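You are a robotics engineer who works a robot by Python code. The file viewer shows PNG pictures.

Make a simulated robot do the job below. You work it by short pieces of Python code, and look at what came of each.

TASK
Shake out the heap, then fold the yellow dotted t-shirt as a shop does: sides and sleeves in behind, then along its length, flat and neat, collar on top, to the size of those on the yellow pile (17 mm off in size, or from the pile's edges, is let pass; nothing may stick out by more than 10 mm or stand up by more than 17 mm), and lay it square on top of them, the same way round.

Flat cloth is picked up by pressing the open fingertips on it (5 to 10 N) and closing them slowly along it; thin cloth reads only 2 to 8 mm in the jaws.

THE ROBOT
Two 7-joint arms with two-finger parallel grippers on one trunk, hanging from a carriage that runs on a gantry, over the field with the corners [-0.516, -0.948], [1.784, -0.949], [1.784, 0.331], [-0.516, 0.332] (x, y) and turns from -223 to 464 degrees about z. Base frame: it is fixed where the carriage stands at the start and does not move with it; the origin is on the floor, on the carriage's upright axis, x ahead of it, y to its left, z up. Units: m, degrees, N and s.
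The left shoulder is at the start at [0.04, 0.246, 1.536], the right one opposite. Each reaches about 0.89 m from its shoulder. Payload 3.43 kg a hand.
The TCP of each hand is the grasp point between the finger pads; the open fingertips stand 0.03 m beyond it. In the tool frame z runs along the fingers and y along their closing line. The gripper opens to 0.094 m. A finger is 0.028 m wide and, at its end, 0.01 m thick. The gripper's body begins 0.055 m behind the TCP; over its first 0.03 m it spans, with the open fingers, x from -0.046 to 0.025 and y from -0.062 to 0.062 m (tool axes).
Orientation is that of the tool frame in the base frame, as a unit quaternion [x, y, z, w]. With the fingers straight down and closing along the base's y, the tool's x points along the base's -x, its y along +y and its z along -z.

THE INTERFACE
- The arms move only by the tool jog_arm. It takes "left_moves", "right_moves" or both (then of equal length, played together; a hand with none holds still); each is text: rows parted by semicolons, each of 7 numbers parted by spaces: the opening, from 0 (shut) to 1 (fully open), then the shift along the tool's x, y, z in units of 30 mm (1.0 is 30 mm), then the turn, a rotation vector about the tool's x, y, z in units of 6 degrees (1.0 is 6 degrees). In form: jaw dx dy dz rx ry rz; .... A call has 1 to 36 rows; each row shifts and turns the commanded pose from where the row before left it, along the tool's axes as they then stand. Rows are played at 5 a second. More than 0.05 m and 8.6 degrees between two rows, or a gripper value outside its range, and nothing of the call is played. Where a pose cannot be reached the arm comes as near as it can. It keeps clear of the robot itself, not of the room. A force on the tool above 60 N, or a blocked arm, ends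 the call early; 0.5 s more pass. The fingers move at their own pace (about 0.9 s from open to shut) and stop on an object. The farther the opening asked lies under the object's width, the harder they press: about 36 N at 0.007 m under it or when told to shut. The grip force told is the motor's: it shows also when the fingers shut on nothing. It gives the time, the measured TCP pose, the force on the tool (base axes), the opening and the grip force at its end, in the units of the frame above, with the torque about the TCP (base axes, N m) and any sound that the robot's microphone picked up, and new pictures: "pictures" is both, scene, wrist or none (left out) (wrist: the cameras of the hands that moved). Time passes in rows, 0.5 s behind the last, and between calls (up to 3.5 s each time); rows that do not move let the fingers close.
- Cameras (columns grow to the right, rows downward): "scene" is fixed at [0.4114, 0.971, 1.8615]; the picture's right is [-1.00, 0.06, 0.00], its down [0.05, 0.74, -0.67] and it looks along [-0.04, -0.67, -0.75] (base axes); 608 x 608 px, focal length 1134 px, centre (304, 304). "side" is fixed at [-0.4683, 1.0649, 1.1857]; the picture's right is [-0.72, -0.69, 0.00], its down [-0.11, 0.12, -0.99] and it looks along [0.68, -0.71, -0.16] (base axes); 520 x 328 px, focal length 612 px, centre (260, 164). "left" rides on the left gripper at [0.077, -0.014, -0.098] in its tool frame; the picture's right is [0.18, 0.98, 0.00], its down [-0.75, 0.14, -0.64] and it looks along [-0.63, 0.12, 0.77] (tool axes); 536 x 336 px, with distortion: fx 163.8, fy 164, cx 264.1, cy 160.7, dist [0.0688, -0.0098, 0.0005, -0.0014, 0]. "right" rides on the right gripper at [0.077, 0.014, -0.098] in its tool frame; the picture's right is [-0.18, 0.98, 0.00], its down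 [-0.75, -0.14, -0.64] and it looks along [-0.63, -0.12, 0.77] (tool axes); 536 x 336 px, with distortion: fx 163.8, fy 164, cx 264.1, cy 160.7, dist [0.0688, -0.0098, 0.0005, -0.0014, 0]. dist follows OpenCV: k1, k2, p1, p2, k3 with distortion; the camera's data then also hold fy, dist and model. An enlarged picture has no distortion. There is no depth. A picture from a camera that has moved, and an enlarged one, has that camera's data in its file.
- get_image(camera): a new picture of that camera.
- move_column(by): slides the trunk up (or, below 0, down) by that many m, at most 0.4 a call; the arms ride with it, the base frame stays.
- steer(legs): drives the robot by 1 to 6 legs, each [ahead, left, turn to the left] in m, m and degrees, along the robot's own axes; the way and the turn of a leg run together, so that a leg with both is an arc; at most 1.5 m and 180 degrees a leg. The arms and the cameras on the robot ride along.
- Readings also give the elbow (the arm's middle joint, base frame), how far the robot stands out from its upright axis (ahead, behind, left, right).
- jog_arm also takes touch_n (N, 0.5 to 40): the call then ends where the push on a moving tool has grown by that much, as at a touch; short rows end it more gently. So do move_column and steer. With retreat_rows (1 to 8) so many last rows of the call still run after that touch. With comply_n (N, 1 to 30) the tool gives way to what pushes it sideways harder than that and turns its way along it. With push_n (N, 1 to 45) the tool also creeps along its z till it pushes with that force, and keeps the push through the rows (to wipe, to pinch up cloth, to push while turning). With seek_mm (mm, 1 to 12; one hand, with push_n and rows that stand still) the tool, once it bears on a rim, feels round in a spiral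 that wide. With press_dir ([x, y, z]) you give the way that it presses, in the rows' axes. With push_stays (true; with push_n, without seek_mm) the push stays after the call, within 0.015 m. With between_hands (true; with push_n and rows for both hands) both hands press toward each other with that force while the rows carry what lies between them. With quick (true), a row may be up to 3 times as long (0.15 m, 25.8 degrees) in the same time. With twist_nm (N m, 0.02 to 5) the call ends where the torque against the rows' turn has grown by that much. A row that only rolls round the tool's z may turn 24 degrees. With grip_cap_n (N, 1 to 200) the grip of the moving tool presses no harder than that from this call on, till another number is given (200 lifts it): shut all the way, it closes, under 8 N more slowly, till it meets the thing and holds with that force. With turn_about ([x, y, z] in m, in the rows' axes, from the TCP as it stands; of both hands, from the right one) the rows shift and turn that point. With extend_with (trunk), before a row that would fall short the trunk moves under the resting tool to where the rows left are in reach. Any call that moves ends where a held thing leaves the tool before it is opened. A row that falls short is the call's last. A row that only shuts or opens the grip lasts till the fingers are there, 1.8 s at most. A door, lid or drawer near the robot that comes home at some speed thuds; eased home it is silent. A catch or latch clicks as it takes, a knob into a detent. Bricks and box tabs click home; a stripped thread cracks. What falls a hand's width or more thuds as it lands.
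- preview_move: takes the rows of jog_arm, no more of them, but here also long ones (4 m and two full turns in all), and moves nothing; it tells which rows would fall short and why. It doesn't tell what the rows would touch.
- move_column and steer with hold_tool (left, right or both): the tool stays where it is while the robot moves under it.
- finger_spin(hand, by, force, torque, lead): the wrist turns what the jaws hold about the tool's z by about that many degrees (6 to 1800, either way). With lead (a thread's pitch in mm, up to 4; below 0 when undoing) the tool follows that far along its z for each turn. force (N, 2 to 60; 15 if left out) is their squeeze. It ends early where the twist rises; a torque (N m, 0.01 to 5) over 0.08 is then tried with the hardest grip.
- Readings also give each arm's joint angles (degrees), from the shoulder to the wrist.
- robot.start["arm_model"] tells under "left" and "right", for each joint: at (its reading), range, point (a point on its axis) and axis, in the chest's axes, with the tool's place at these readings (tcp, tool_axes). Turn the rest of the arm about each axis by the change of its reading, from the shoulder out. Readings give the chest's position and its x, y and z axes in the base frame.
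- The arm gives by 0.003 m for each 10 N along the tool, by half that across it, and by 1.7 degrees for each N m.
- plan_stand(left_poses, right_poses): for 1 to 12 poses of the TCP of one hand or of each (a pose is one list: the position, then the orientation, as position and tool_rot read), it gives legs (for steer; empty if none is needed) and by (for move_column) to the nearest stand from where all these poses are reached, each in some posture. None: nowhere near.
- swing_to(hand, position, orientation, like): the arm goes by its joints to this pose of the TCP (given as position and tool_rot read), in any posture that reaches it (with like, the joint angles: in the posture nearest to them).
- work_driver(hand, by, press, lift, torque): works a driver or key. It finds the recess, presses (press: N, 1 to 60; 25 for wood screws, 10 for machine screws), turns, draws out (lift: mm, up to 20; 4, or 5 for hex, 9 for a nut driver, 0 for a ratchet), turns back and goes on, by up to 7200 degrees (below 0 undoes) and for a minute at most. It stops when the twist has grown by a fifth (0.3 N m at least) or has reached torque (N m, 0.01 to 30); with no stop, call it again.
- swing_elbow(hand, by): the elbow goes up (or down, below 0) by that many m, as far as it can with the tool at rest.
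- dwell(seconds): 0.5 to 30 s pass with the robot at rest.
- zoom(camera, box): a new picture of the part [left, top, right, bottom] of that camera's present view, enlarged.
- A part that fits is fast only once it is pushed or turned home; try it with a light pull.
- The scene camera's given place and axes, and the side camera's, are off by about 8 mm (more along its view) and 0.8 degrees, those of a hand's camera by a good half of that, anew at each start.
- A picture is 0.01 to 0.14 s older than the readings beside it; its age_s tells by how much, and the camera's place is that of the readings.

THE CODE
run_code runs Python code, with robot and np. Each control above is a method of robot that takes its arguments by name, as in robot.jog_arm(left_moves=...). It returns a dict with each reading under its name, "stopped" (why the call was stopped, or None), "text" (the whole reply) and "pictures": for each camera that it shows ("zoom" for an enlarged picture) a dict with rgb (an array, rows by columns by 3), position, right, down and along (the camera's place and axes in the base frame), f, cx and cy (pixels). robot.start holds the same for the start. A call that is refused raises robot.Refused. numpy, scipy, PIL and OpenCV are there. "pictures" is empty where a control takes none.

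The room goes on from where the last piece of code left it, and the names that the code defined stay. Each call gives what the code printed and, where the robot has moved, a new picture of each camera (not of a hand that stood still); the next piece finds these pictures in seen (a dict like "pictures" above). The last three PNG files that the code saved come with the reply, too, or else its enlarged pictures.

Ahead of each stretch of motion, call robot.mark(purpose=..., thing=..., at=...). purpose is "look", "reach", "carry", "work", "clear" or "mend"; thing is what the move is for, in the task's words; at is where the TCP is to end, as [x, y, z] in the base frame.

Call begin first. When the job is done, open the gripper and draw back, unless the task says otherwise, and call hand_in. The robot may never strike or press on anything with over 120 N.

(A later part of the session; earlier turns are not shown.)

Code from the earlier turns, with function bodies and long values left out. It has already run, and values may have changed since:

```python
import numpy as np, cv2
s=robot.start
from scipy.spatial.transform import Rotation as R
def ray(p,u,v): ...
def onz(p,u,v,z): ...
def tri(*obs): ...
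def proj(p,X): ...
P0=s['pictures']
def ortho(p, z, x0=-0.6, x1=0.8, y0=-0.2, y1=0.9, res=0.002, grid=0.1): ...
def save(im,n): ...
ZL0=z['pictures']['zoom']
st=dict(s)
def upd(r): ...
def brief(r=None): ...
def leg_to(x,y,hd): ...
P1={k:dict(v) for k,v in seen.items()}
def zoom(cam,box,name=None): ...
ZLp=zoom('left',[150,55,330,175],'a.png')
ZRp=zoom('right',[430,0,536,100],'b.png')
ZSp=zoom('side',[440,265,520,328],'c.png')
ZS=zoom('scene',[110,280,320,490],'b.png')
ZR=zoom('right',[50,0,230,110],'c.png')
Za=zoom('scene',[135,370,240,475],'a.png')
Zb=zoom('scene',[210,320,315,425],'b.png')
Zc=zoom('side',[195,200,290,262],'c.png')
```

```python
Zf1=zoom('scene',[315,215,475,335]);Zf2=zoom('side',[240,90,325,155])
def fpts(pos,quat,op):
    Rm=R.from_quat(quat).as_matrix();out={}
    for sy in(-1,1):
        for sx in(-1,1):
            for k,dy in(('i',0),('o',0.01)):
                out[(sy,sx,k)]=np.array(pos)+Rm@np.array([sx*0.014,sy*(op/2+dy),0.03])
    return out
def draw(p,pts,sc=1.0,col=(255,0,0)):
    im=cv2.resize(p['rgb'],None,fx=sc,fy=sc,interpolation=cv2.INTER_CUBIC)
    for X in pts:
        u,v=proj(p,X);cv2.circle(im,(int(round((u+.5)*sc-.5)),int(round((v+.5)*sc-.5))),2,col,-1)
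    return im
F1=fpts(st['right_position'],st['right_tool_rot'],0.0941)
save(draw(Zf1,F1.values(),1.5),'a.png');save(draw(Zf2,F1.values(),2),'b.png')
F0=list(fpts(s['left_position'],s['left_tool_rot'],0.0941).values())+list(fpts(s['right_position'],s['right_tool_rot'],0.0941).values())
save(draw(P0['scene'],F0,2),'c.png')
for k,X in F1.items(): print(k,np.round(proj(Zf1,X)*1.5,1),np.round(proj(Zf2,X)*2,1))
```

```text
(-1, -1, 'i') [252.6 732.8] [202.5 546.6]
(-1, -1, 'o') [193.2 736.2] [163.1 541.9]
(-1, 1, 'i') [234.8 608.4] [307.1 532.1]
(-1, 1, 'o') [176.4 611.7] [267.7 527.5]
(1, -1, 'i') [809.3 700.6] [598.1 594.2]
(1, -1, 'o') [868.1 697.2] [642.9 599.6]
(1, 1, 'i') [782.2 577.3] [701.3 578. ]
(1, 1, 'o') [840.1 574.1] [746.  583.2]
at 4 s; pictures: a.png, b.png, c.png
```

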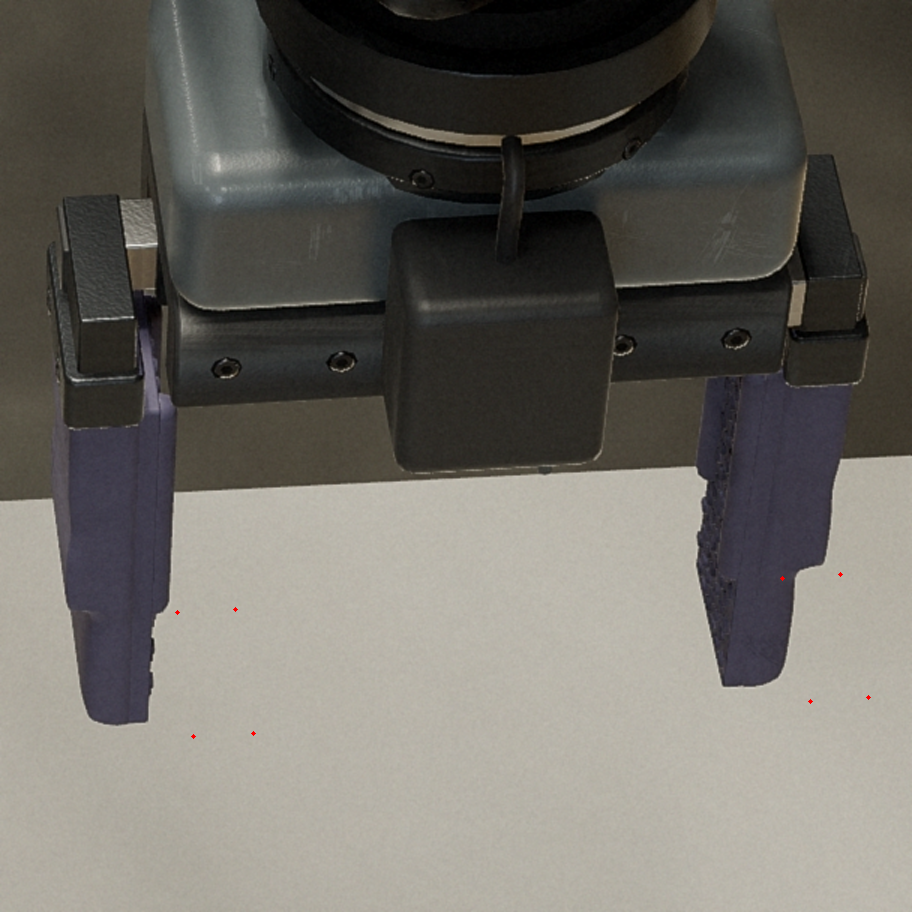

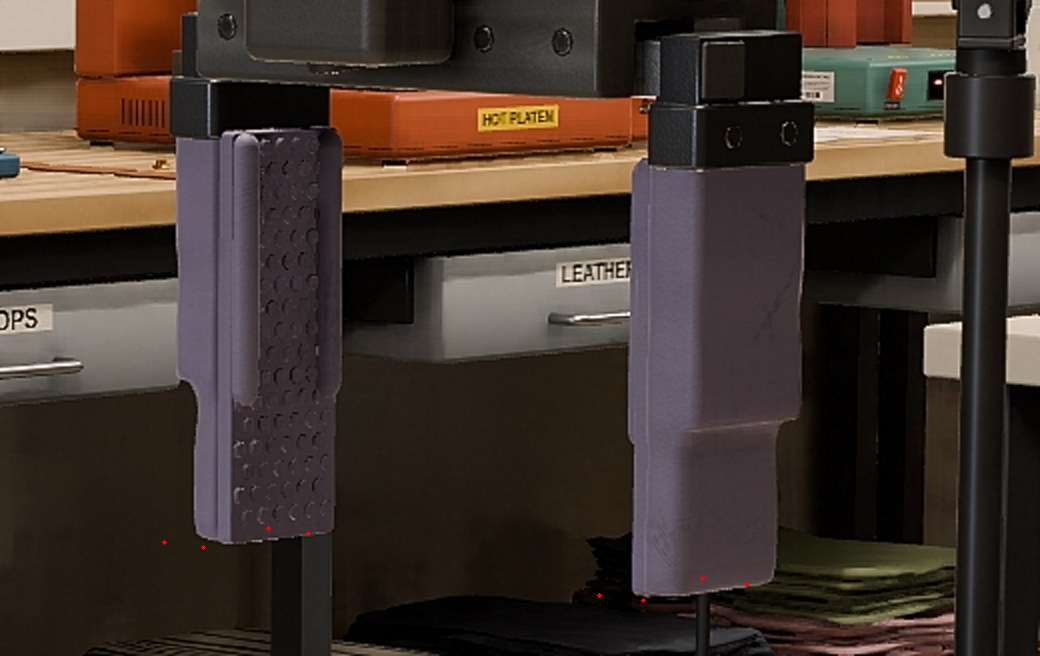

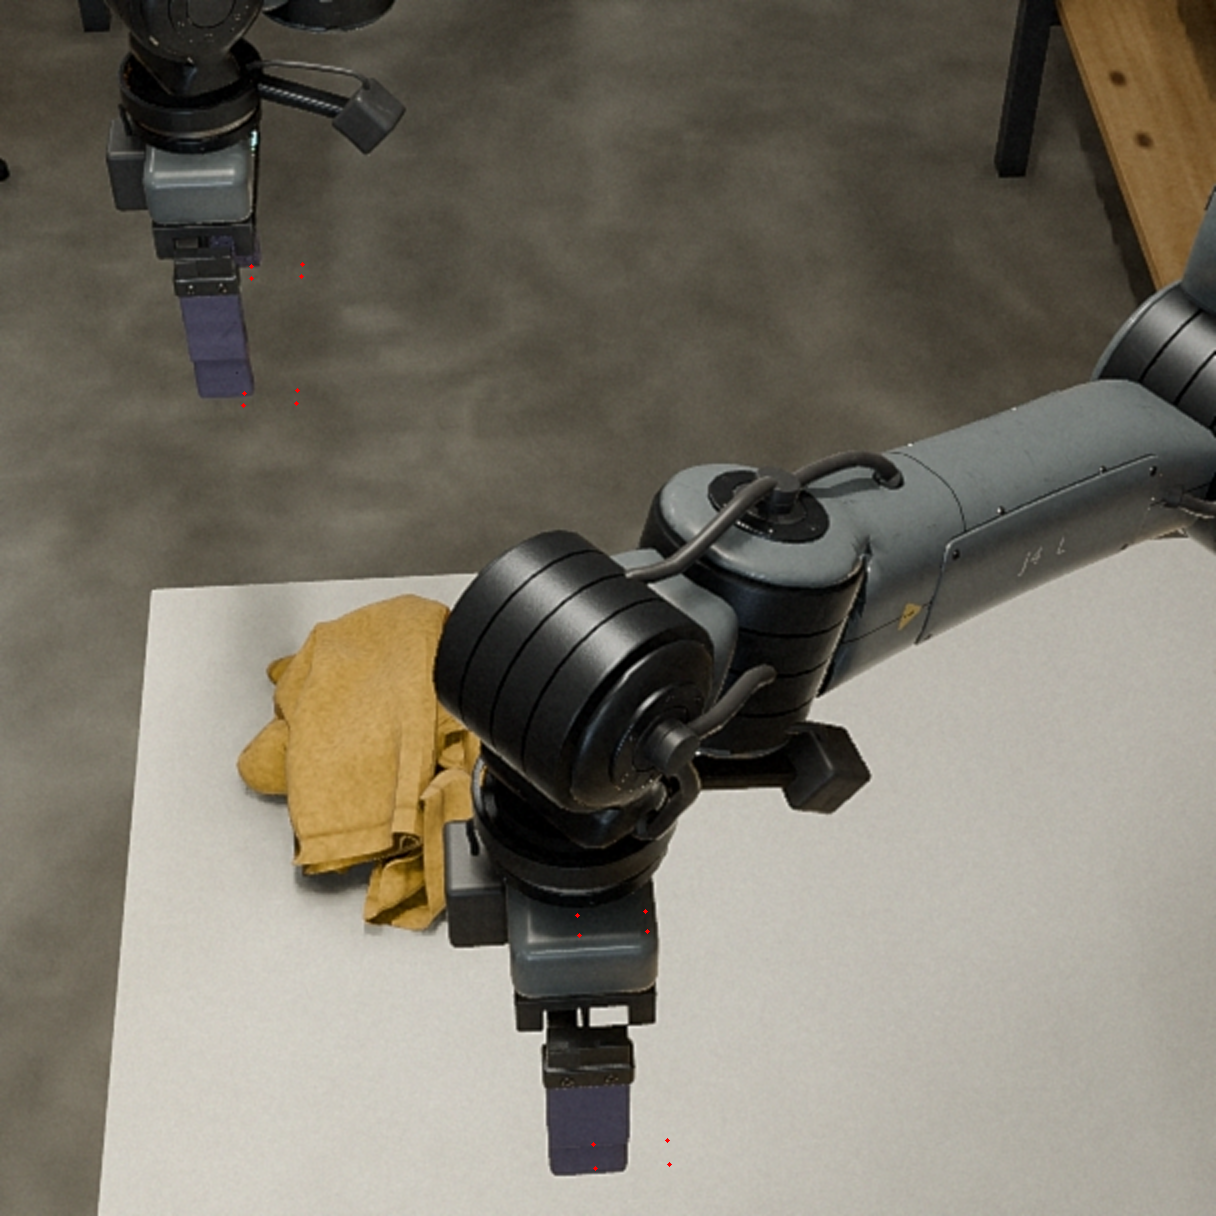

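```python
from scipy.optimize import least_squares
from scipy.ndimage import map_coordinates, gaussian_filter
CAMS=['scene','side','left','right']
CAL={c:np.zeros(6) for c in CAMS}
def cor(p,c,cal=None):
    d=(cal or CAL)[c];M=np.stack([p['right'],p['down'],p['along']],1).astype(float)
    U,_,Vt=np.linalg.svd(M);M=U@Vt
    M2=M@R.from_rotvec(d[3:]).as_matrix();q=dict(p);q['position']=np.array(p['position'])+M@d[:3]
    q['right'],q['down'],q['along']=M2[:,0],M2[:,1],M2[:,2];return q
def edgepts(p,a,b,n=12,w=4):
    g=gaussian_filter(p['rgb'].astype(float)[...,2],0.7);a=np.array(a,float);b=np.array(b,float);t=(b-a)/np.linalg.norm(b-a);nn=np.array([-t[1],t[0]]);out=[]
    for k in np.linspace(0,1,n):
        c=a+(b-a)*k;ss=np.arange(-w,w+.01,0.1);prof=0
        for o in(-1,0,1):
            q=c+o*t+ss[:,None]*nn;prof=prof+map_coordinates(g,[q[:,1],q[:,0]],order=3,mode='nearest')
        i=np.argmax(np.abs(np.gradient(prof)));out.append(c+ss[i]*nn)
    return np.array(out)
# edges: name -> x1 (far +x), x0, y0 (near robot), y1
E=[('scene',P1['scene'],'x1',(75,305),(50,600)),('scene',P1['scene'],'y0',(85,294),(600,268)),
('side',P1['side'],'x1',(25,271),(190,232)),('side',P1['side'],'y0',(295,232),(470,274)),
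('right',P0['right'],'y0',(229,5),(252,106)),('right',P0['right'],'x1',(260,112),(480,69)),
('left',P0['left'],'x1',(55,123),(140,135)),('left',P0['left'],'x1',(210,146),(272,153)),('left',P0['left'],'y0',(8,69),(45,117)),('left',P0['left'],'y1',(323,5),(280,148)),
('left',P1['left'],'x0',(352,25),(287,185)),('left',P1['left'],'y0',(295,3),(348,16)),('left',P1['left'],'y1',(5,180),(90,187)),
('right',P1['right'],'x1',(28,5),(150,163)),('right',P1['right'],'y1',(395,173),(510,160)),('right',P1['right'],'y1',(208,193),(322,180))]
EO=[(c,p,e,edgepts(p,a,b,8,3)) for c,p,e,a,b in E]
FR0=fpts(s['right_position'],s['right_tool_rot'],0.0941);FL0=fpts(s['left_position'],s['left_tool_rot'],0.0941)
def us(u,v,sc): return ((u+.5)/sc-.5,(v+.5)/sc-.5)
KN=[('scene',Zf1,us(148,721,1.5),F1[(-1,-1,'i')],.001),('scene',Zf1,us(723,686,1.5),F1[(1,-1,'i')],.001),('scene',Zf1,us(697,566,1.5),F1[(1,1,'i')],.001),
('side',Zf2,us(231,543,2),F1[(-1,-1,'i')],.001),('side',Zf2,us(334,531,2),F1[(-1,1,'i')],.001),('side',Zf2,us(634,593,2),F1[(1,-1,'i')],.001),('side',Zf2,us(776,583,2),F1[(1,1,'o')],.001),
('scene',P0['scene'],us(198,398,2),FR0[(1,-1,'o')],.002),('scene',P0['scene'],us(253,397,2),FR0[(1,1,'o')],.002),('scene',P0['scene'],us(550,1176,2),FL0[(1,-1,'o')],.002),('scene',P0['scene'],us(627,1172,2),FL0[(1,1,'o')],.002),
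('side',P0['side'],us(207,257,2),FL0[(1,1,'i')],.003),('side',P0['side'],us(319,249,2),FL0[(-1,1,'o')],.003),
('left',P0['left'],us(410,209,2),FL0[(-1,1,'i')],.001),('left',P0['left'],us(645,250,2),FL0[(1,1,'i')],.001),('left',P0['left'],us(413,268,2),FL0[(-1,-1,'i')],.001),('left',P0['left'],us(623,298,2),FL0[(1,-1,'i')],.001),
('right',P0['right'],us(408,267,2),FR0[(-1,1,'i')],.001),('right',P0['right'],us(634,228,2),FR0[(1,1,'i')],.001),('right',P0['right'],us(430,316,2),FR0[(-1,-1,'i')],.001),('right',P0['right'],us(633,286,2),FR0[(1,-1,'i')],.001)]
TP=[[('left',ZLp,222,292),('right',ZRp,397,266),('side',ZSp,257,302)],[('left',ZLp,268,301),('right',ZRp,475,263)],[('left',ZLp,218,147),('side',ZSp,466,132)],[('left',ZLp,237.5,199.5),('side',ZSp,466,192)],
[('scene',ZS,105,441),('left',ZL0,377,268),('right',ZR,233,250)],[('scene',ZS,209,522),('left',ZL0,410,228),('right',ZR,316,276)],[('scene',Zb,574,495),('right',ZR,482,110),('side',Zc,431,301)],[('scene',Za,448,171),('side',Zc,172,101)]]
tab=np.array([0.79,-0.37,0.63,-0.02,0.6,0.0]);ZOBS=[]
def unpack(v): return {c:v[6*i:6*i+6] for i,c in enumerate(CAMS)},v[24:]
def resid(v,verbose=False):
    cal,tb=unpack(v);o=[]
    for c in CAMS:
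        k=1 if c in('scene','side') else 0.55
        o+=list(cal[c][:3]/(0.008*k))+list(cal[c][3:]/np.radians(0.8*k))
    o.append(tb[5]/0.005)
    for z in ZOBS: o.append((tb[0]-z)/0.001)
    for c,p,e,pts in EO:
        q=cor(p,c,cal);rr=[]
        ax=np.array([np.cos(tb[5]),np.sin(tb[5]),0]);ay=np.array([-ax[1],ax[0],0])
        n_,d_=(ax,ay) if e[0]=='x' else (ay,ax);A=n_*tb[{'x0':1,'x1':2,'y0':3,'y1':4}[e]]+[0,0,tb[0]]
        for u,v_ in pts:
            o_,d=ray(q,u,v_);m=np.cross(A-o_,d_);m/=np.linalg.norm(m);rr.append(m@d*p['f'])
        if verbose: print(c,e,np.round(rr,1))
        o+=list(np.array(rr)/0.8)
    for c,p,uv,X,sg in KN:
        q=cor(p,c,cal);dd=(proj(q,X)-uv)/p['f']*np.linalg.norm(X-q['position'])
        if verbose: print(c,np.round(dd*1000,1))
        o+=list(dd/sg)
    for tp in TP:
        ob=[(cor(p,c,cal),u,v_) for c,p,u,v_ in tp];X,e=tri(*ob)
        if verbose: print(np.round(X,4),e)
        for q,u,v_ in ob: o+=list((proj(q,X)-[u,v_])/q['f']*np.linalg.norm(X-q['position'])/0.0015)
    return np.array(o)
def solve(verbose=True):
    global CAL,tab
    v0=np.concatenate([CAL[c] for c in CAMS]+[tab]);so=least_squares(resid,v0,loss='soft_l1',x_scale=0.01)
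    CAL,tab=unpack(so.x);resid(so.x,verbose)
    for c in CAMS: print(c,np.round(CAL[c][:3]*1000,1),np.round(np.degrees(CAL[c][3:]),2))
    print('table',np.round(tab,4))
solve()
```

```text
scene x1 [-0.1  0.2 -0.2 -0.   0.1 -0.2  0.1 -0. ]
scene y0 [-0.1 -0.3 -0.1  0.1  0.1 -2.9  0.4  0.5]
side x1 [0.3 0.  0.2 0.1 0.  0.  0.2 0.1]
side y0 [-0.1 -0.1 -0.  -0.   0.1 -0.  -0.   0.1]
right y0 [-0.1 -0.3  0.2  0.1  0.2  0.2  0.1  0.3]
right x1 [ 0.1  0.1  0.  -0.1 -0.2 -0.2 -0.1 -0.1]
left x1 [0.3 0.2 0.2 0.2 0.1 0.1 0.1 0.1]
left x1 [-0.1 -0.1 -0.2 -0.1 -0.3 -0.1 -0.2 -0.3]
left y0 [ 0.   0.   0.  -0.1 -0.   0.  -0.  -0. ]
left y1 [-0.2 -0.2 -0.1 -0.1 -0.1 -0.  -0.   0.1]
left x0 [ 0.  -0.1 -0.  -0.  -0.   0.1  0.1 -0. ]
left y0 [-0.   0.   0.   0.   0.  -0.1  0.  -0.1]
left y1 [ 0.  -0.1  0.   0.1  0.1  0.1  0.2  0.2]
right x1 [-0.5 -0.1  0.2  0.2  0.2  0.3  0.4  0.4]
right y1 [-0.2 -0.4 -0.4 -0.4 -0.4 -0.3 -0.2 -0.2]
right y1 [0.1 0.4 0.4 0.3 0.5 0.4 0.4 0.4]
scene [0.5 0.1]
scene [-0.8  0.2]
scene [-1.1 -0.7]
side [0.4 0.1]
side [ 0.7 -0.2]
side [-1.  0.]
side [0. 0.]
scene [0.4 0.3]
scene [ 0.1 -0.5]
scene [1.1 0.3]
scene [ 0.8 -0. ]
side [ 1.8 -0.7]
side [-1.1 -1.1]
left [ 0.1 -0.3]
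left [ 0.4 -1. ]
left [0.6 1.9]
left [-0.7  2.1]
right [ 0.7 -0.2]
right [-2.   0.1]
right [ 1.8 -0.1]
right [-2.1 -0.1]
[-0.1455  0.335   0.8559] [0.0002, 0.0002, 0.0001]
[-0.1917  0.3435  0.8501] [0.0003, 0.0003]
[-0.137   0.184   0.8573] [0.0002, 0.0002]
[-0.1548  0.228   0.8569] [0.0002, 0.0002]
[0.5153 0.2275 0.8251] [0.0022, 0.0008, 0.0028]
[0.4792 0.2558 0.8106] [0.0002, 0.0005, 0.0004]
[0.3353 0.1864 0.8033] [0.0004, 0.0023, 0.0022]
[0.4425 0.2185 0.8675] [0.0001, 0.0001]
scene [ 8.7  1.7 20.9] [-0.02  0.49  0.17]
side [-1.3  1.8 -1.7] [ 0.06 -0.2  -0.4 ]
left [1.7 4.8 9.5] [ 0.2  -0.41  0.69]
right [ 2.4 -1.7  0.9] [0.15 0.05 0.19]
table [ 0.8    -0.3644  0.6122 -0.0072  0.5897 -0.0022]
at 4 s; pictures: none, as the robot has not moved
```

```python
_zoom=zoom
def zoom(cam,box,name=None):
    p=_zoom(cam,box,name);q=cor(p,cam);q['raw']=p;return q
def pic(cam):
    p=robot.get_image(camera=cam)['pictures'][cam];q=cor(p,cam);q['raw']=p;return q
cZa,cZc,cZL0,cZR,cZS=cor(Za,'scene'),cor(Zc,'side'),cor(ZL0,'left'),cor(ZR,'right'),cor(ZS,'scene')
print('top corner',tri((cZa,62,360),(cZL0,377,268)),tri((cZa,62,360),(cZc,38,176)),tri((cZa,62,360),(cZc,42,190)))
print('2nd corner',tri((cZa,95,390),(cZc,43,192)))
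print('hem kink',tri((cZa,348,310),(cZc,128,177)),tri((cZa,352,266),(cZc,121,130)))
print('low bit',tri((cZa,221,388),(cZc,62,220)))
save(ortho(cZS,0.83,0.3,0.65,-0.02,0.33,0.0005,0.05),'a.png')
save(ortho(cZL0,0.83,0.3,0.65,-0.02,0.33,0.0005,0.05),'b.png')
Zd=zoom('side',[197,215,252,255],'c.png')
```

```text
top corner (array([0.51827346, 0.22298213, 0.82053582]), [0.0004, 0.0004]) (array([0.51793324, 0.22396628, 0.82294457]), [0.0003, 0.0003]) (array([0.51898178, 0.22011217, 0.8164265 ]), [0.0005, 0.0005])
2nd corner (array([0.5119472 , 0.22704888, 0.81770338]), [0.0008, 0.0008])
hem kink (array([0.46320666, 0.22365232, 0.83330508]), [0.0003, 0.0003]) (array([0.46118447, 0.22892385, 0.85407399]), [0.0001, 0.0001])
low bit (array([0.49039186, 0.23033701, 0.81353631]), [0.0039, 0.0039])
at 4 s; pictures: a.png, b.png, c.png
```

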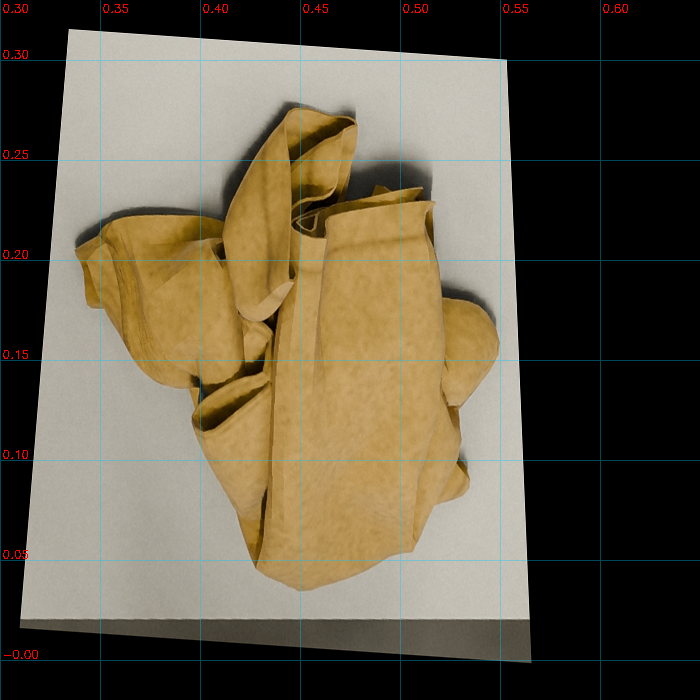

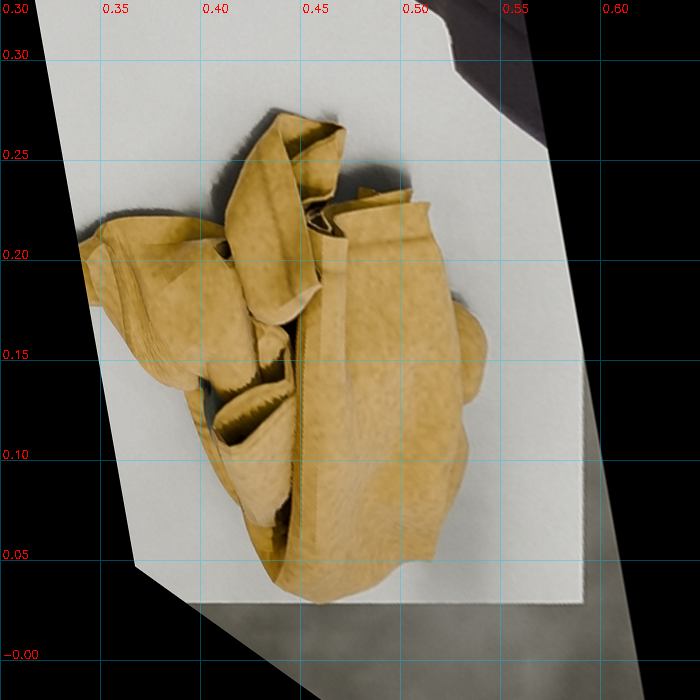

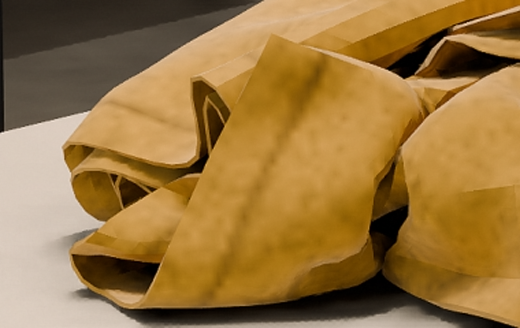

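```python
from scipy.interpolate import CubicHermiteSpline, PchipInterpolator
from scipy.spatial.transform import Slerp
ZT=0.800
RD0=R.from_matrix([[-1,0,0],[0,1,0],[0,0,-1]])
def ori(yaw,pitch=0,roll=0):
    # yaw: way the hand camera looks; pitch: fingers swing that way; roll: fingers swing to the left of it
    return R.from_euler('z',yaw,degrees=True)*RD0*R.from_euler('y',-pitch,degrees=True)*R.from_euler('x',-roll,degrees=True)
JAW={'left':1.0,'right':1.0}
def cur(h): return np.array(st[h+'_position'],float),R.from_quat(st[h+'_tool_rot'])
def tip2tcp(tip,Rm,d=0.03): return np.array(tip,float)-Rm.apply([0,0,d])
def path(h,keys,start=None,ease=True):
    # keys: (n_rows,pos or None,rot or None,jaw or None) -> per row poses
    p,Rm=start or cur(h);ts=[0];ps=[p];Rs=[Rm];js=[JAW[h]]
    for n,pp,rr,jj in keys:
        ts.append(ts[-1]+n);ps.append(ps[-1] if pp is None else np.array(pp,float));Rs.append(Rs[-1] if rr is None else rr);js.append(js[-1] if jj is None else jj)
    ts=np.array(ts,float);T=np.arange(0,ts[-1]+.5)
    def itp(Y):
        Y=np.array(Y,float);D=PchipInterpolator(ts,Y).derivative()(ts)
        sl0=(Y[1]-Y[0])/(ts[1]-ts[0]);sl1=(Y[-1]-Y[-2])/(ts[-1]-ts[-2]);k=0.4 if ease else 1.0
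        D[0]=k*sl0;D[-1]=k*sl1
        return CubicHermiteSpline(ts,Y,D)(T)
    P=itp(ps);ang=np.cumsum([0]+[(Rs[i].inv()*Rs[i+1]).magnitude()+1e-6 for i in range(len(Rs)-1)])
    RR=Slerp(ang,R.concatenate(Rs))(np.clip(itp(ang),0,ang[-1]));J=np.interp(T,ts,js)
    return [(P[i],RR[i],float(J[i])) for i in range(len(T))]
def rows(poses,lim=1,check=True):
    out=[]
    for a,b in zip(poses[:-1],poses[1:]):
        d=a[1].inv().apply(b[0]-a[0]);w=np.degrees((a[1].inv()*b[1]).as_rotvec())
        if check: assert np.linalg.norm(d)<=0.0498*lim and np.linalg.norm(w)<=8.55*lim,(len(out),np.linalg.norm(d),np.linalg.norm(w))
        out.append(' '.join(f'{v:.4f}' for v in [min(1,max(0,b[2])),*(d/0.03),*(w/6)]))
    return '; '.join(out)
def prev(left=None,right=None):
    a={}
    if left: a['left_moves']=rows(left,check=False)
    if right: a['right_moves']=rows(right,check=False)
    print(robot.preview_move(**a)['text'])
def go(left=None,right=None,show=True,**kw):
    a={};lim=3 if kw.get('quick') else 1
    if left: a['left_moves']=rows(left,lim)
    if right: a['right_moves']=rows(right,lim)
    r=upd(robot.jog_arm(**a,**kw))
    if left: JAW['left']=left[-1][2]
    if right: JAW['right']=right[-1][2]
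    if show:
        brief(r)
        ex=[l for l in r['text'].split('\n') if not l.startswith(('t:','left_','right_','trunk travel','robot x','stands out','chest'))]
        if ex: print(ex)
    return r
pl=path('left',[(14,[0.10,0.13,1.17],ori(45,15),1.0)])
pr=path('right',[(14,[0.512,0.212,1.07],ori(90),0.6)])
prev(pl,pr)
print(ori(90).as_quat(),ori(90,30).apply([0,0,1]),ori(90,0,30).apply([0,0,1]))
```

```text
every row is in reach
[-0.70710678  0.70710678  0.          0.        ] [ 1.11022302e-16  5.00000000e-01 -8.66025404e-01] [-5.00000000e-01  1.11022302e-16 -8.66025404e-01]
at 4 s; pictures: scene, side
```

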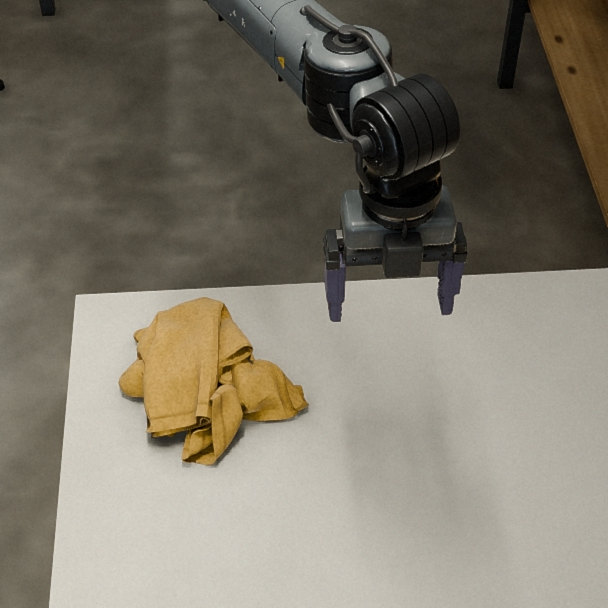

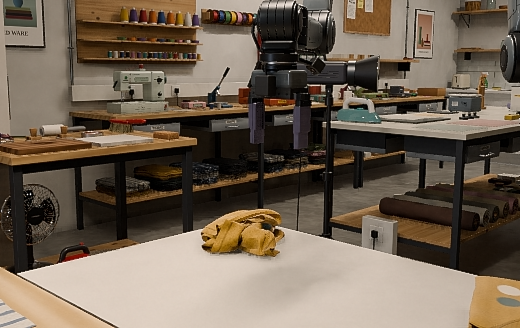

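```python
PILE0=zoom('left',[180,60,305,170])
robot.mark(purpose='reach',thing='hem corner of the yellow t-shirt in the heap',at=[0.512,0.212,0.835])
pl=path('left',[(12,[0.08,0.13,1.17],ori(45,15),1.0)])
pr=path('right',[(12,[0.514,0.212,1.05],ori(90),0.6)])
go(pl,pr,show=False)
r=upd(robot.move_column(by=-0.14));brief(r)
ZA=zoom('right',[170,20,370,150],'a.png')
ZB=zoom('left',[120,0,400,175],'b.png')
```

```text
stopped None t 9.3
left [0.0806, 0.1297, 1.0307] [-0.378, 0.916, 0.049, 0.122] F [1.0, 1.8, -1.2] open 0.0941 0.1 q [-2.7, -10.9, 4.9, 124.2, 3.5, -111.3, -55.3]
right [0.515, 0.2119, 0.9106] [-0.707, 0.707, 0.001, 0.001] F [1.7, -0.3, 0.2] open 0.056 0.1 q [9.8, -1.7, -0.2, 90.4, -9.4, -100.2, 10.5]
base [0.3015, -0.2808, 90.8] chest [0.2994, -0.2794, 1.3957]
at 9 s; pictures: scene, right, left, side, a.png, b.png
```

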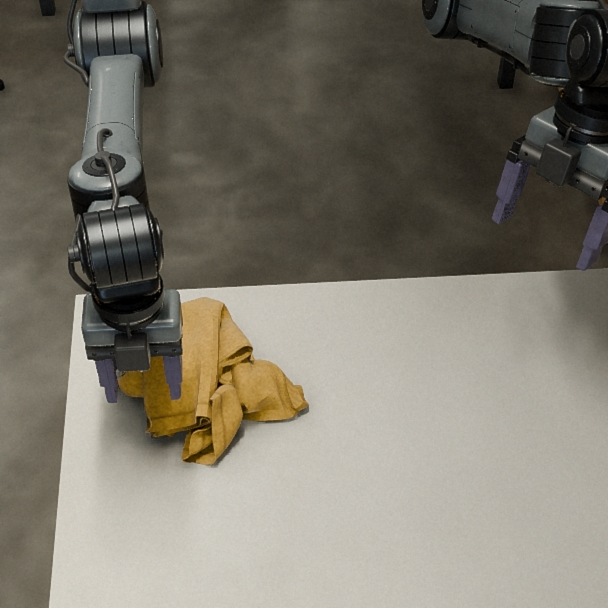

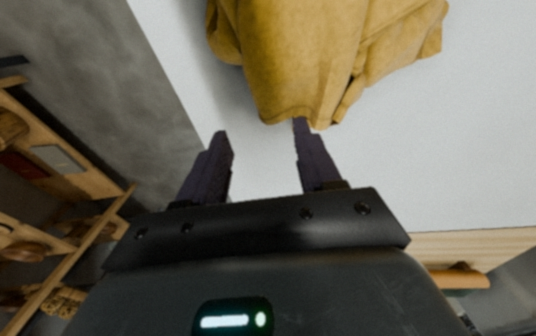

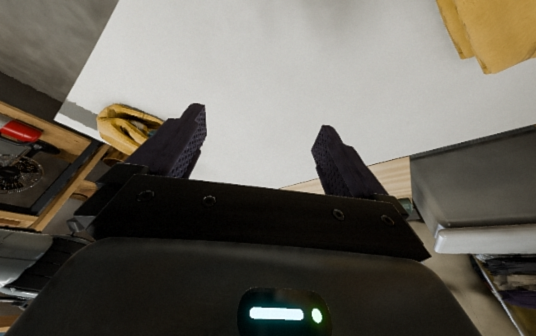

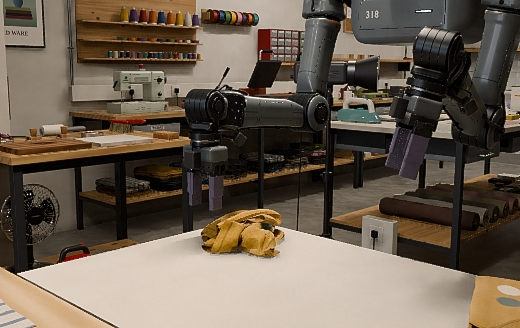

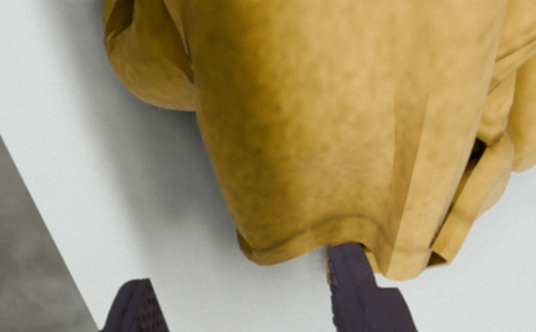

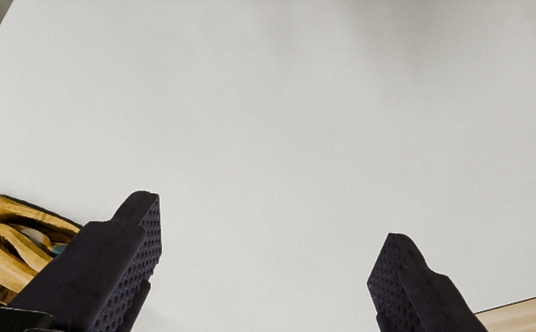

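```python
pr=path('right',[(4,[0.514,0.210,0.865],ori(90),0.6),(5,[0.514,0.210,0.832],None,None)])
r=go(right=pr,touch_n=7)
ZA=zoom('scene',[80,370,220,510],'a.png')
```

```text
stopped stopped in row 9 (right hand): the force on the tool changed by as much as was asked; the commanded pose now lies on the row's line, as far along as the tool got t 13.2
left [0.0808, 0.1297, 1.03] [-0.378, 0.916, 0.049, 0.121] F [1.2, 1.6, -0.6] open 0.0941 0.0 q [-2.8, -10.9, 4.9, 124.2, 3.5, -111.2, -55.4]
right [0.5142, 0.2108, 0.8379] [-0.707, 0.707, 0.002, -0.001] F [0.3, -0.5, 2.6] open 0.056 0.1 q [9.7, -0.3, -1.7, 79.0, -8.7, -88.6, 11.1]
base [0.3015, -0.2808, 90.8] chest [0.2995, -0.2793, 1.3956]
["right joints allow a turn about the tool's z of: [180.0, -320.0]", "stopped in row 9 (right hand): the force on the tool changed by as much as was asked; the commanded pose now lies on the row's line, as far along as the tool got"]
at 13 s; pictures: scene, right, side, a.png
```

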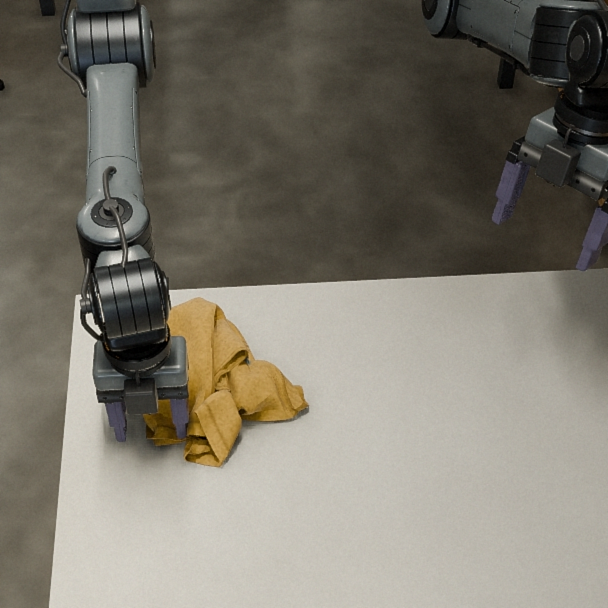

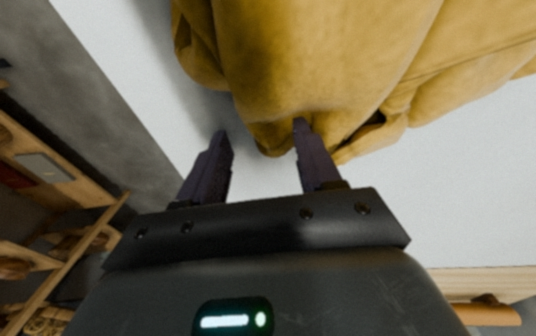

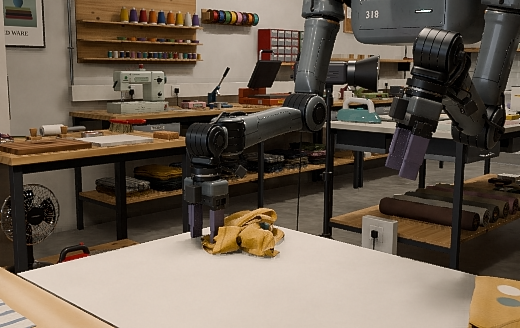

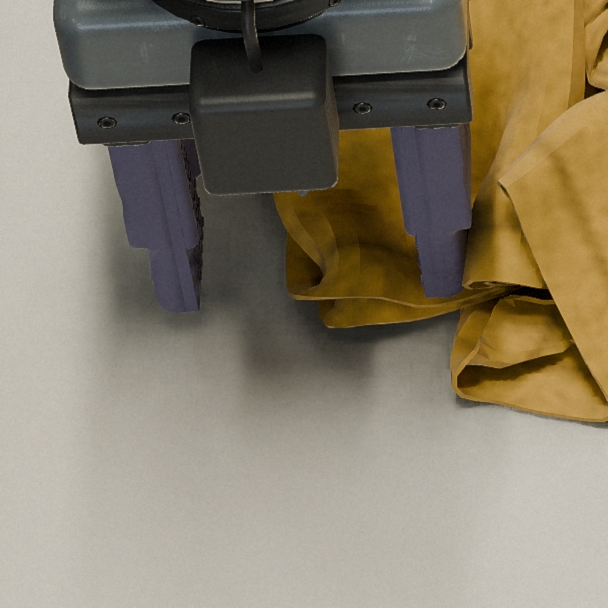

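```python
pr=path('right',[(8,None,None,0.0),(2,None,None,0.0)])
r=go(right=pr,push_n=5)
ZA=zoom('scene',[80,370,220,510],'a.png')
```

```text
stopped None t 17.5
left [0.0806, 0.1298, 1.0301] [-0.378, 0.916, 0.049, 0.121] F [0.6, 1.9, -0.9] open 0.0941 0.2 q [-2.8, -10.9, 4.9, 124.2, 3.5, -111.2, -55.4]
right [0.5141, 0.211, 0.8378] [-0.707, 0.708, 0.001, 0.002] F [0.2, -1.6, 4.3] open 0.0042 36.5 q [9.7, -0.1, -2.1, 79.0, -8.5, -88.6, 11.3]
base [0.3014, -0.2808, 90.8] chest [0.2993, -0.2793, 1.3957]
["right joints allow a turn about the tool's z of: [170.0, -320.0]"]
at 18 s; pictures: scene, right, side, a.png
```

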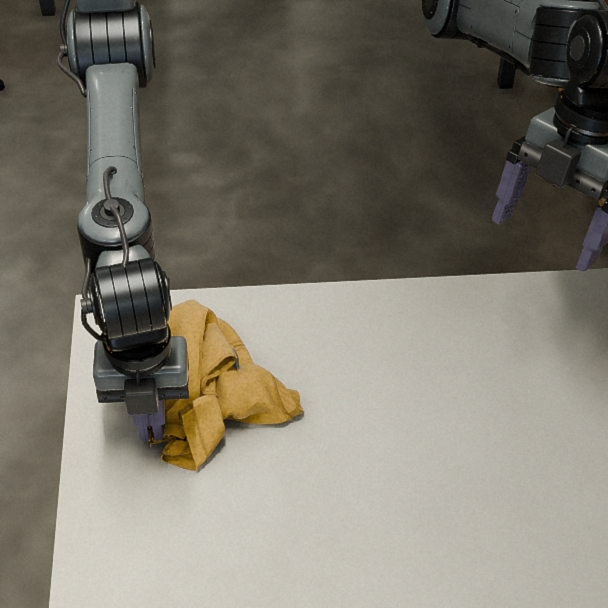

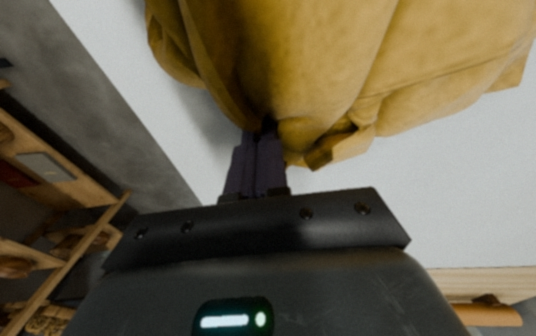

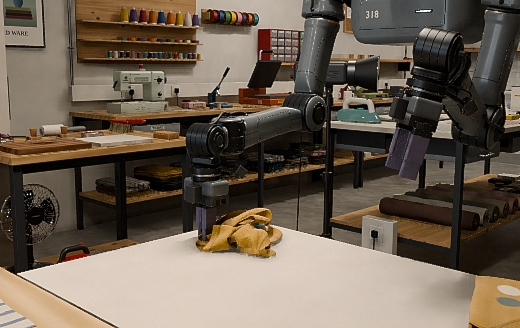

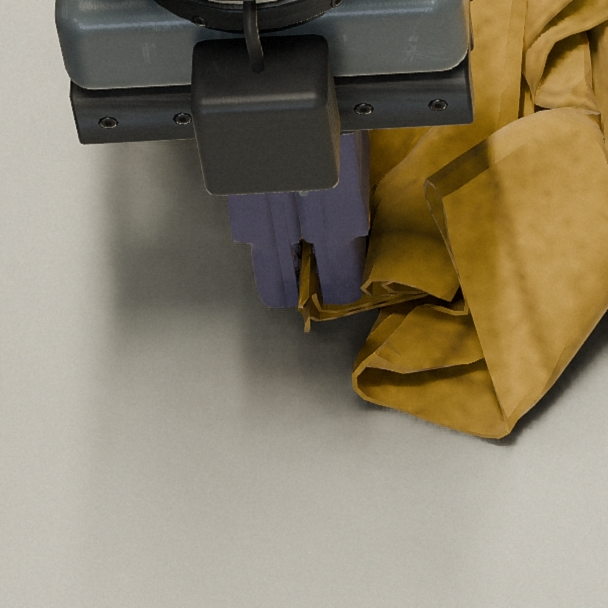

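```python
pr=path('right',[(6,[0.495,0.235,0.98],ori(92,15),0),(8,[0.42,0.28,1.22],ori(100,50),0),(6,[0.36,0.28,1.37],ori(105,70),0)])
prev(right=pr)
robot.mark(purpose='work',thing='shake out the heap: lift the t-shirt by its hem corner',at=[0.36,0.28,1.37])
r=go(right=pr)
```

```text
every row is in reach
stopped None t 22.1
left [0.0807, 0.1295, 1.03] [-0.378, 0.916, 0.049, 0.121] F [0.6, 1.8, -0.4] open 0.0941 0.0 q [-2.8, -10.9, 4.9, 124.2, 3.5, -111.2, -55.4]
right [0.36, 0.2815, 1.3681] [0.65, -0.499, -0.456, -0.347] F [1.4, 2.3, -3.3] open 0.0042 36.3 q [32.3, 0.3, -21.4, 125.9, -8.2, -86.7, 20.5]
base [0.3015, -0.2808, 90.8] chest [0.2994, -0.2795, 1.3957]
["right joints allow a turn about the tool's z of: [210.0, -240.0]"]
at 22 s; pictures: scene, right, side
```

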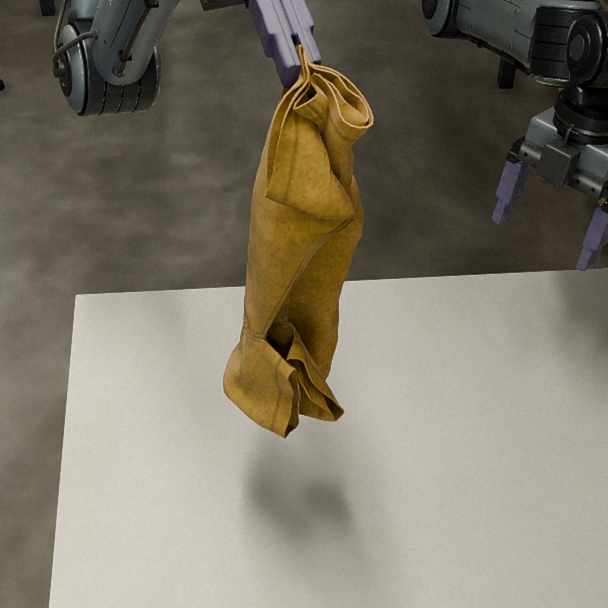

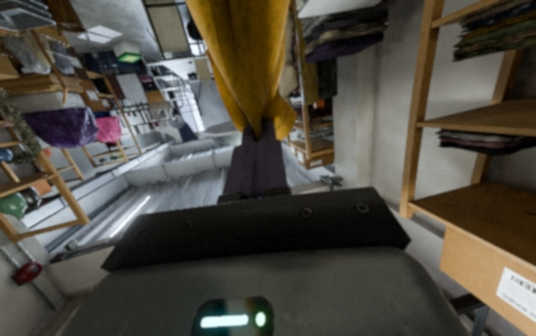

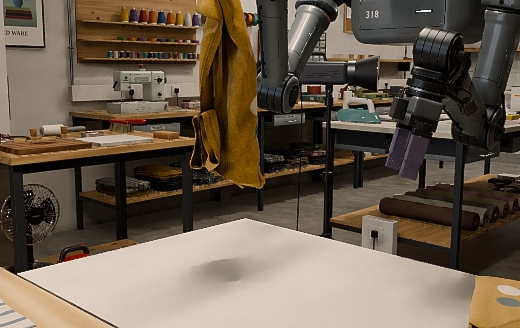

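```python
ZA=zoom('scene',[210,30,430,250],'a.png')
ZB=zoom('scene',[200,210,430,440],'b.png')
ZC=zoom('side',[130,0,330,200],'c.png')
```

```text
at 25 s; pictures: a.png, b.png, c.png
```

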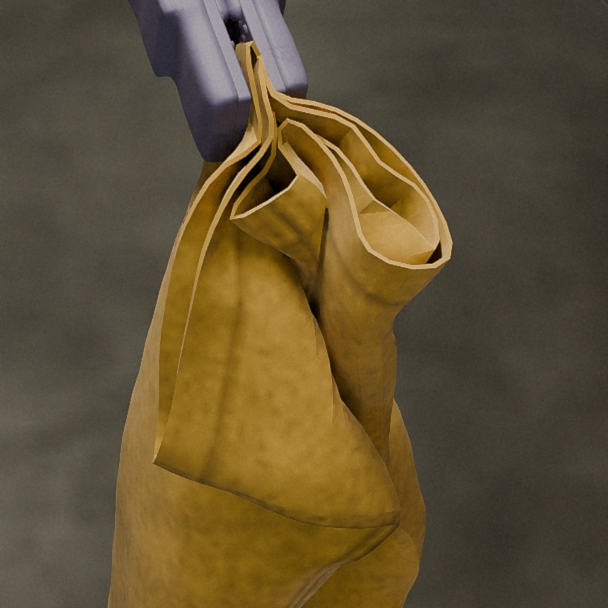

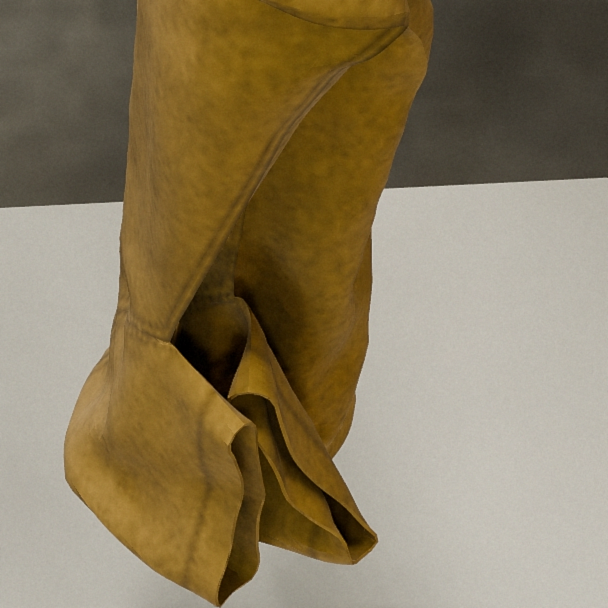

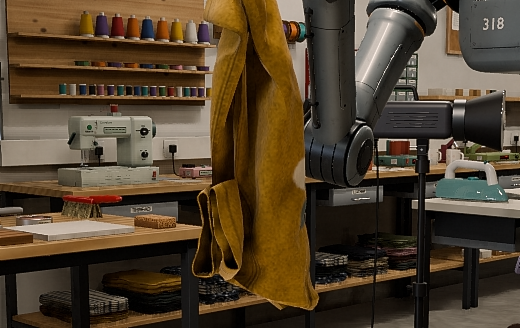

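```python
ZD=zoom('side',[180,0,270,56],'a.png')
def epi(p,uv,q,ds=(0.5,1.3)):
    o,d=ray(p,*uv);return [proj(q,o+d*t) for t in np.linspace(*ds,60)]
im=ZD['rgb'].copy()
for uv,col in(((155,462),(255,0,0)),((400,515),(0,255,0)),((232,218),(0,0,255)),((450,255),(255,0,255))):
    pts=np.array(epi(ZA,uv,ZD));cv2.polylines(im,[pts.round().astype(np.int32)],False,col,1)
save(cv2.resize(im,None,fx=2,fy=2),'a.png')
```

```text
at 25 s; pictures: a.png
```

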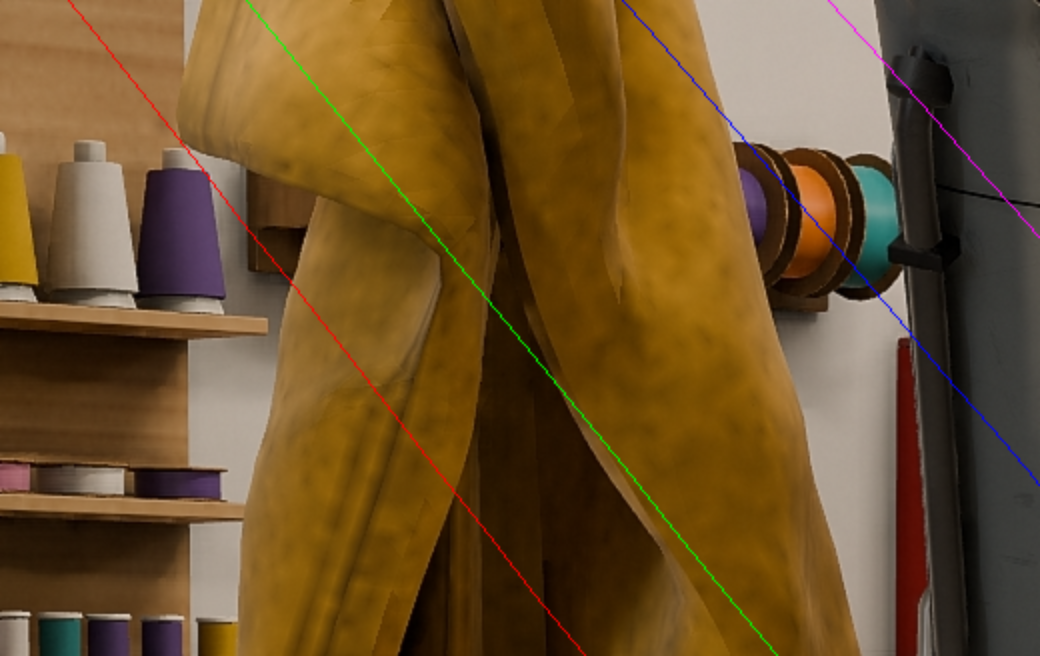

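```python
print('corner1',tri((ZA,155,462),(ZD,*us(181,143,2))))
print('seam bend',tri((ZA,400,515),(ZD,*us(440,255,2))))
p,Rm=cur('right');print('jaw tip',p+Rm.apply([0,0,.03]),proj(ZA,p+Rm.apply([-0.014,0,.03])))
print('lowest',tri((ZB,330,470),(ZC,315,305)),'sleeve',tri((ZB,219,605),(ZC,197,275)))
```

```text
corner1 (array([0.38274083, 0.34576834, 1.27651722]), [0.0, 0.0])
seam bend (array([0.31755969, 0.35107428, 1.25712576]), [0.0007, 0.0007])
jaw tip [0.35260404 0.30868983 1.35780373] [265.76066193  90.11478209]
lowest (array([0.31780728, 0.25715832, 0.951504  ]), [0.017, 0.017]) sleeve (array([0.37393714, 0.36748216, 1.00134929]), [0.0009, 0.0009])
at 25 s; pictures: none, as the robot has not moved
```

```python
p0,R0=cur('right')
dn=(p0+[0.03,0,-0.11],ori(100,48)*R.from_euler('z',0),0.0);up=(p0,R0,0.0)
seq=[up,dn,dn,up,up,dn,dn,up,up,dn,dn,up,up]
print(np.degrees((R0.inv()*dn[1]).magnitude()))
robot.mark(purpose='work',thing='shake out the t-shirt',at=[float(v) for v in p0])
r=go(right=seq,quick=True)
ZA=zoom('scene',[200,20,440,260],'a.png')
```

```text
22.504236451778254
stopped None t 27.5
left [0.0806, 0.1292, 1.0299] [-0.378, 0.916, 0.049, 0.121] F [0.5, 0.6, -1.5] open 0.0941 0.1 q [-2.8, -10.9, 4.9, 124.2, 3.5, -111.2, -55.4]
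right [0.3602, 0.2807, 1.3678] [0.651, -0.498, -0.455, -0.348] F [0.0, 0.9, -3.4] open 0.0042 35.8 q [32.1, -0.1, -20.8, 126.0, -9.6, -86.7, 20.8]
base [0.3015, -0.2808, 90.8] chest [0.2993, -0.2797, 1.3954]
["right joints allow a turn about the tool's z of: [210.0, -240.0]"]
at 28 s; pictures: scene, side, a.png
```

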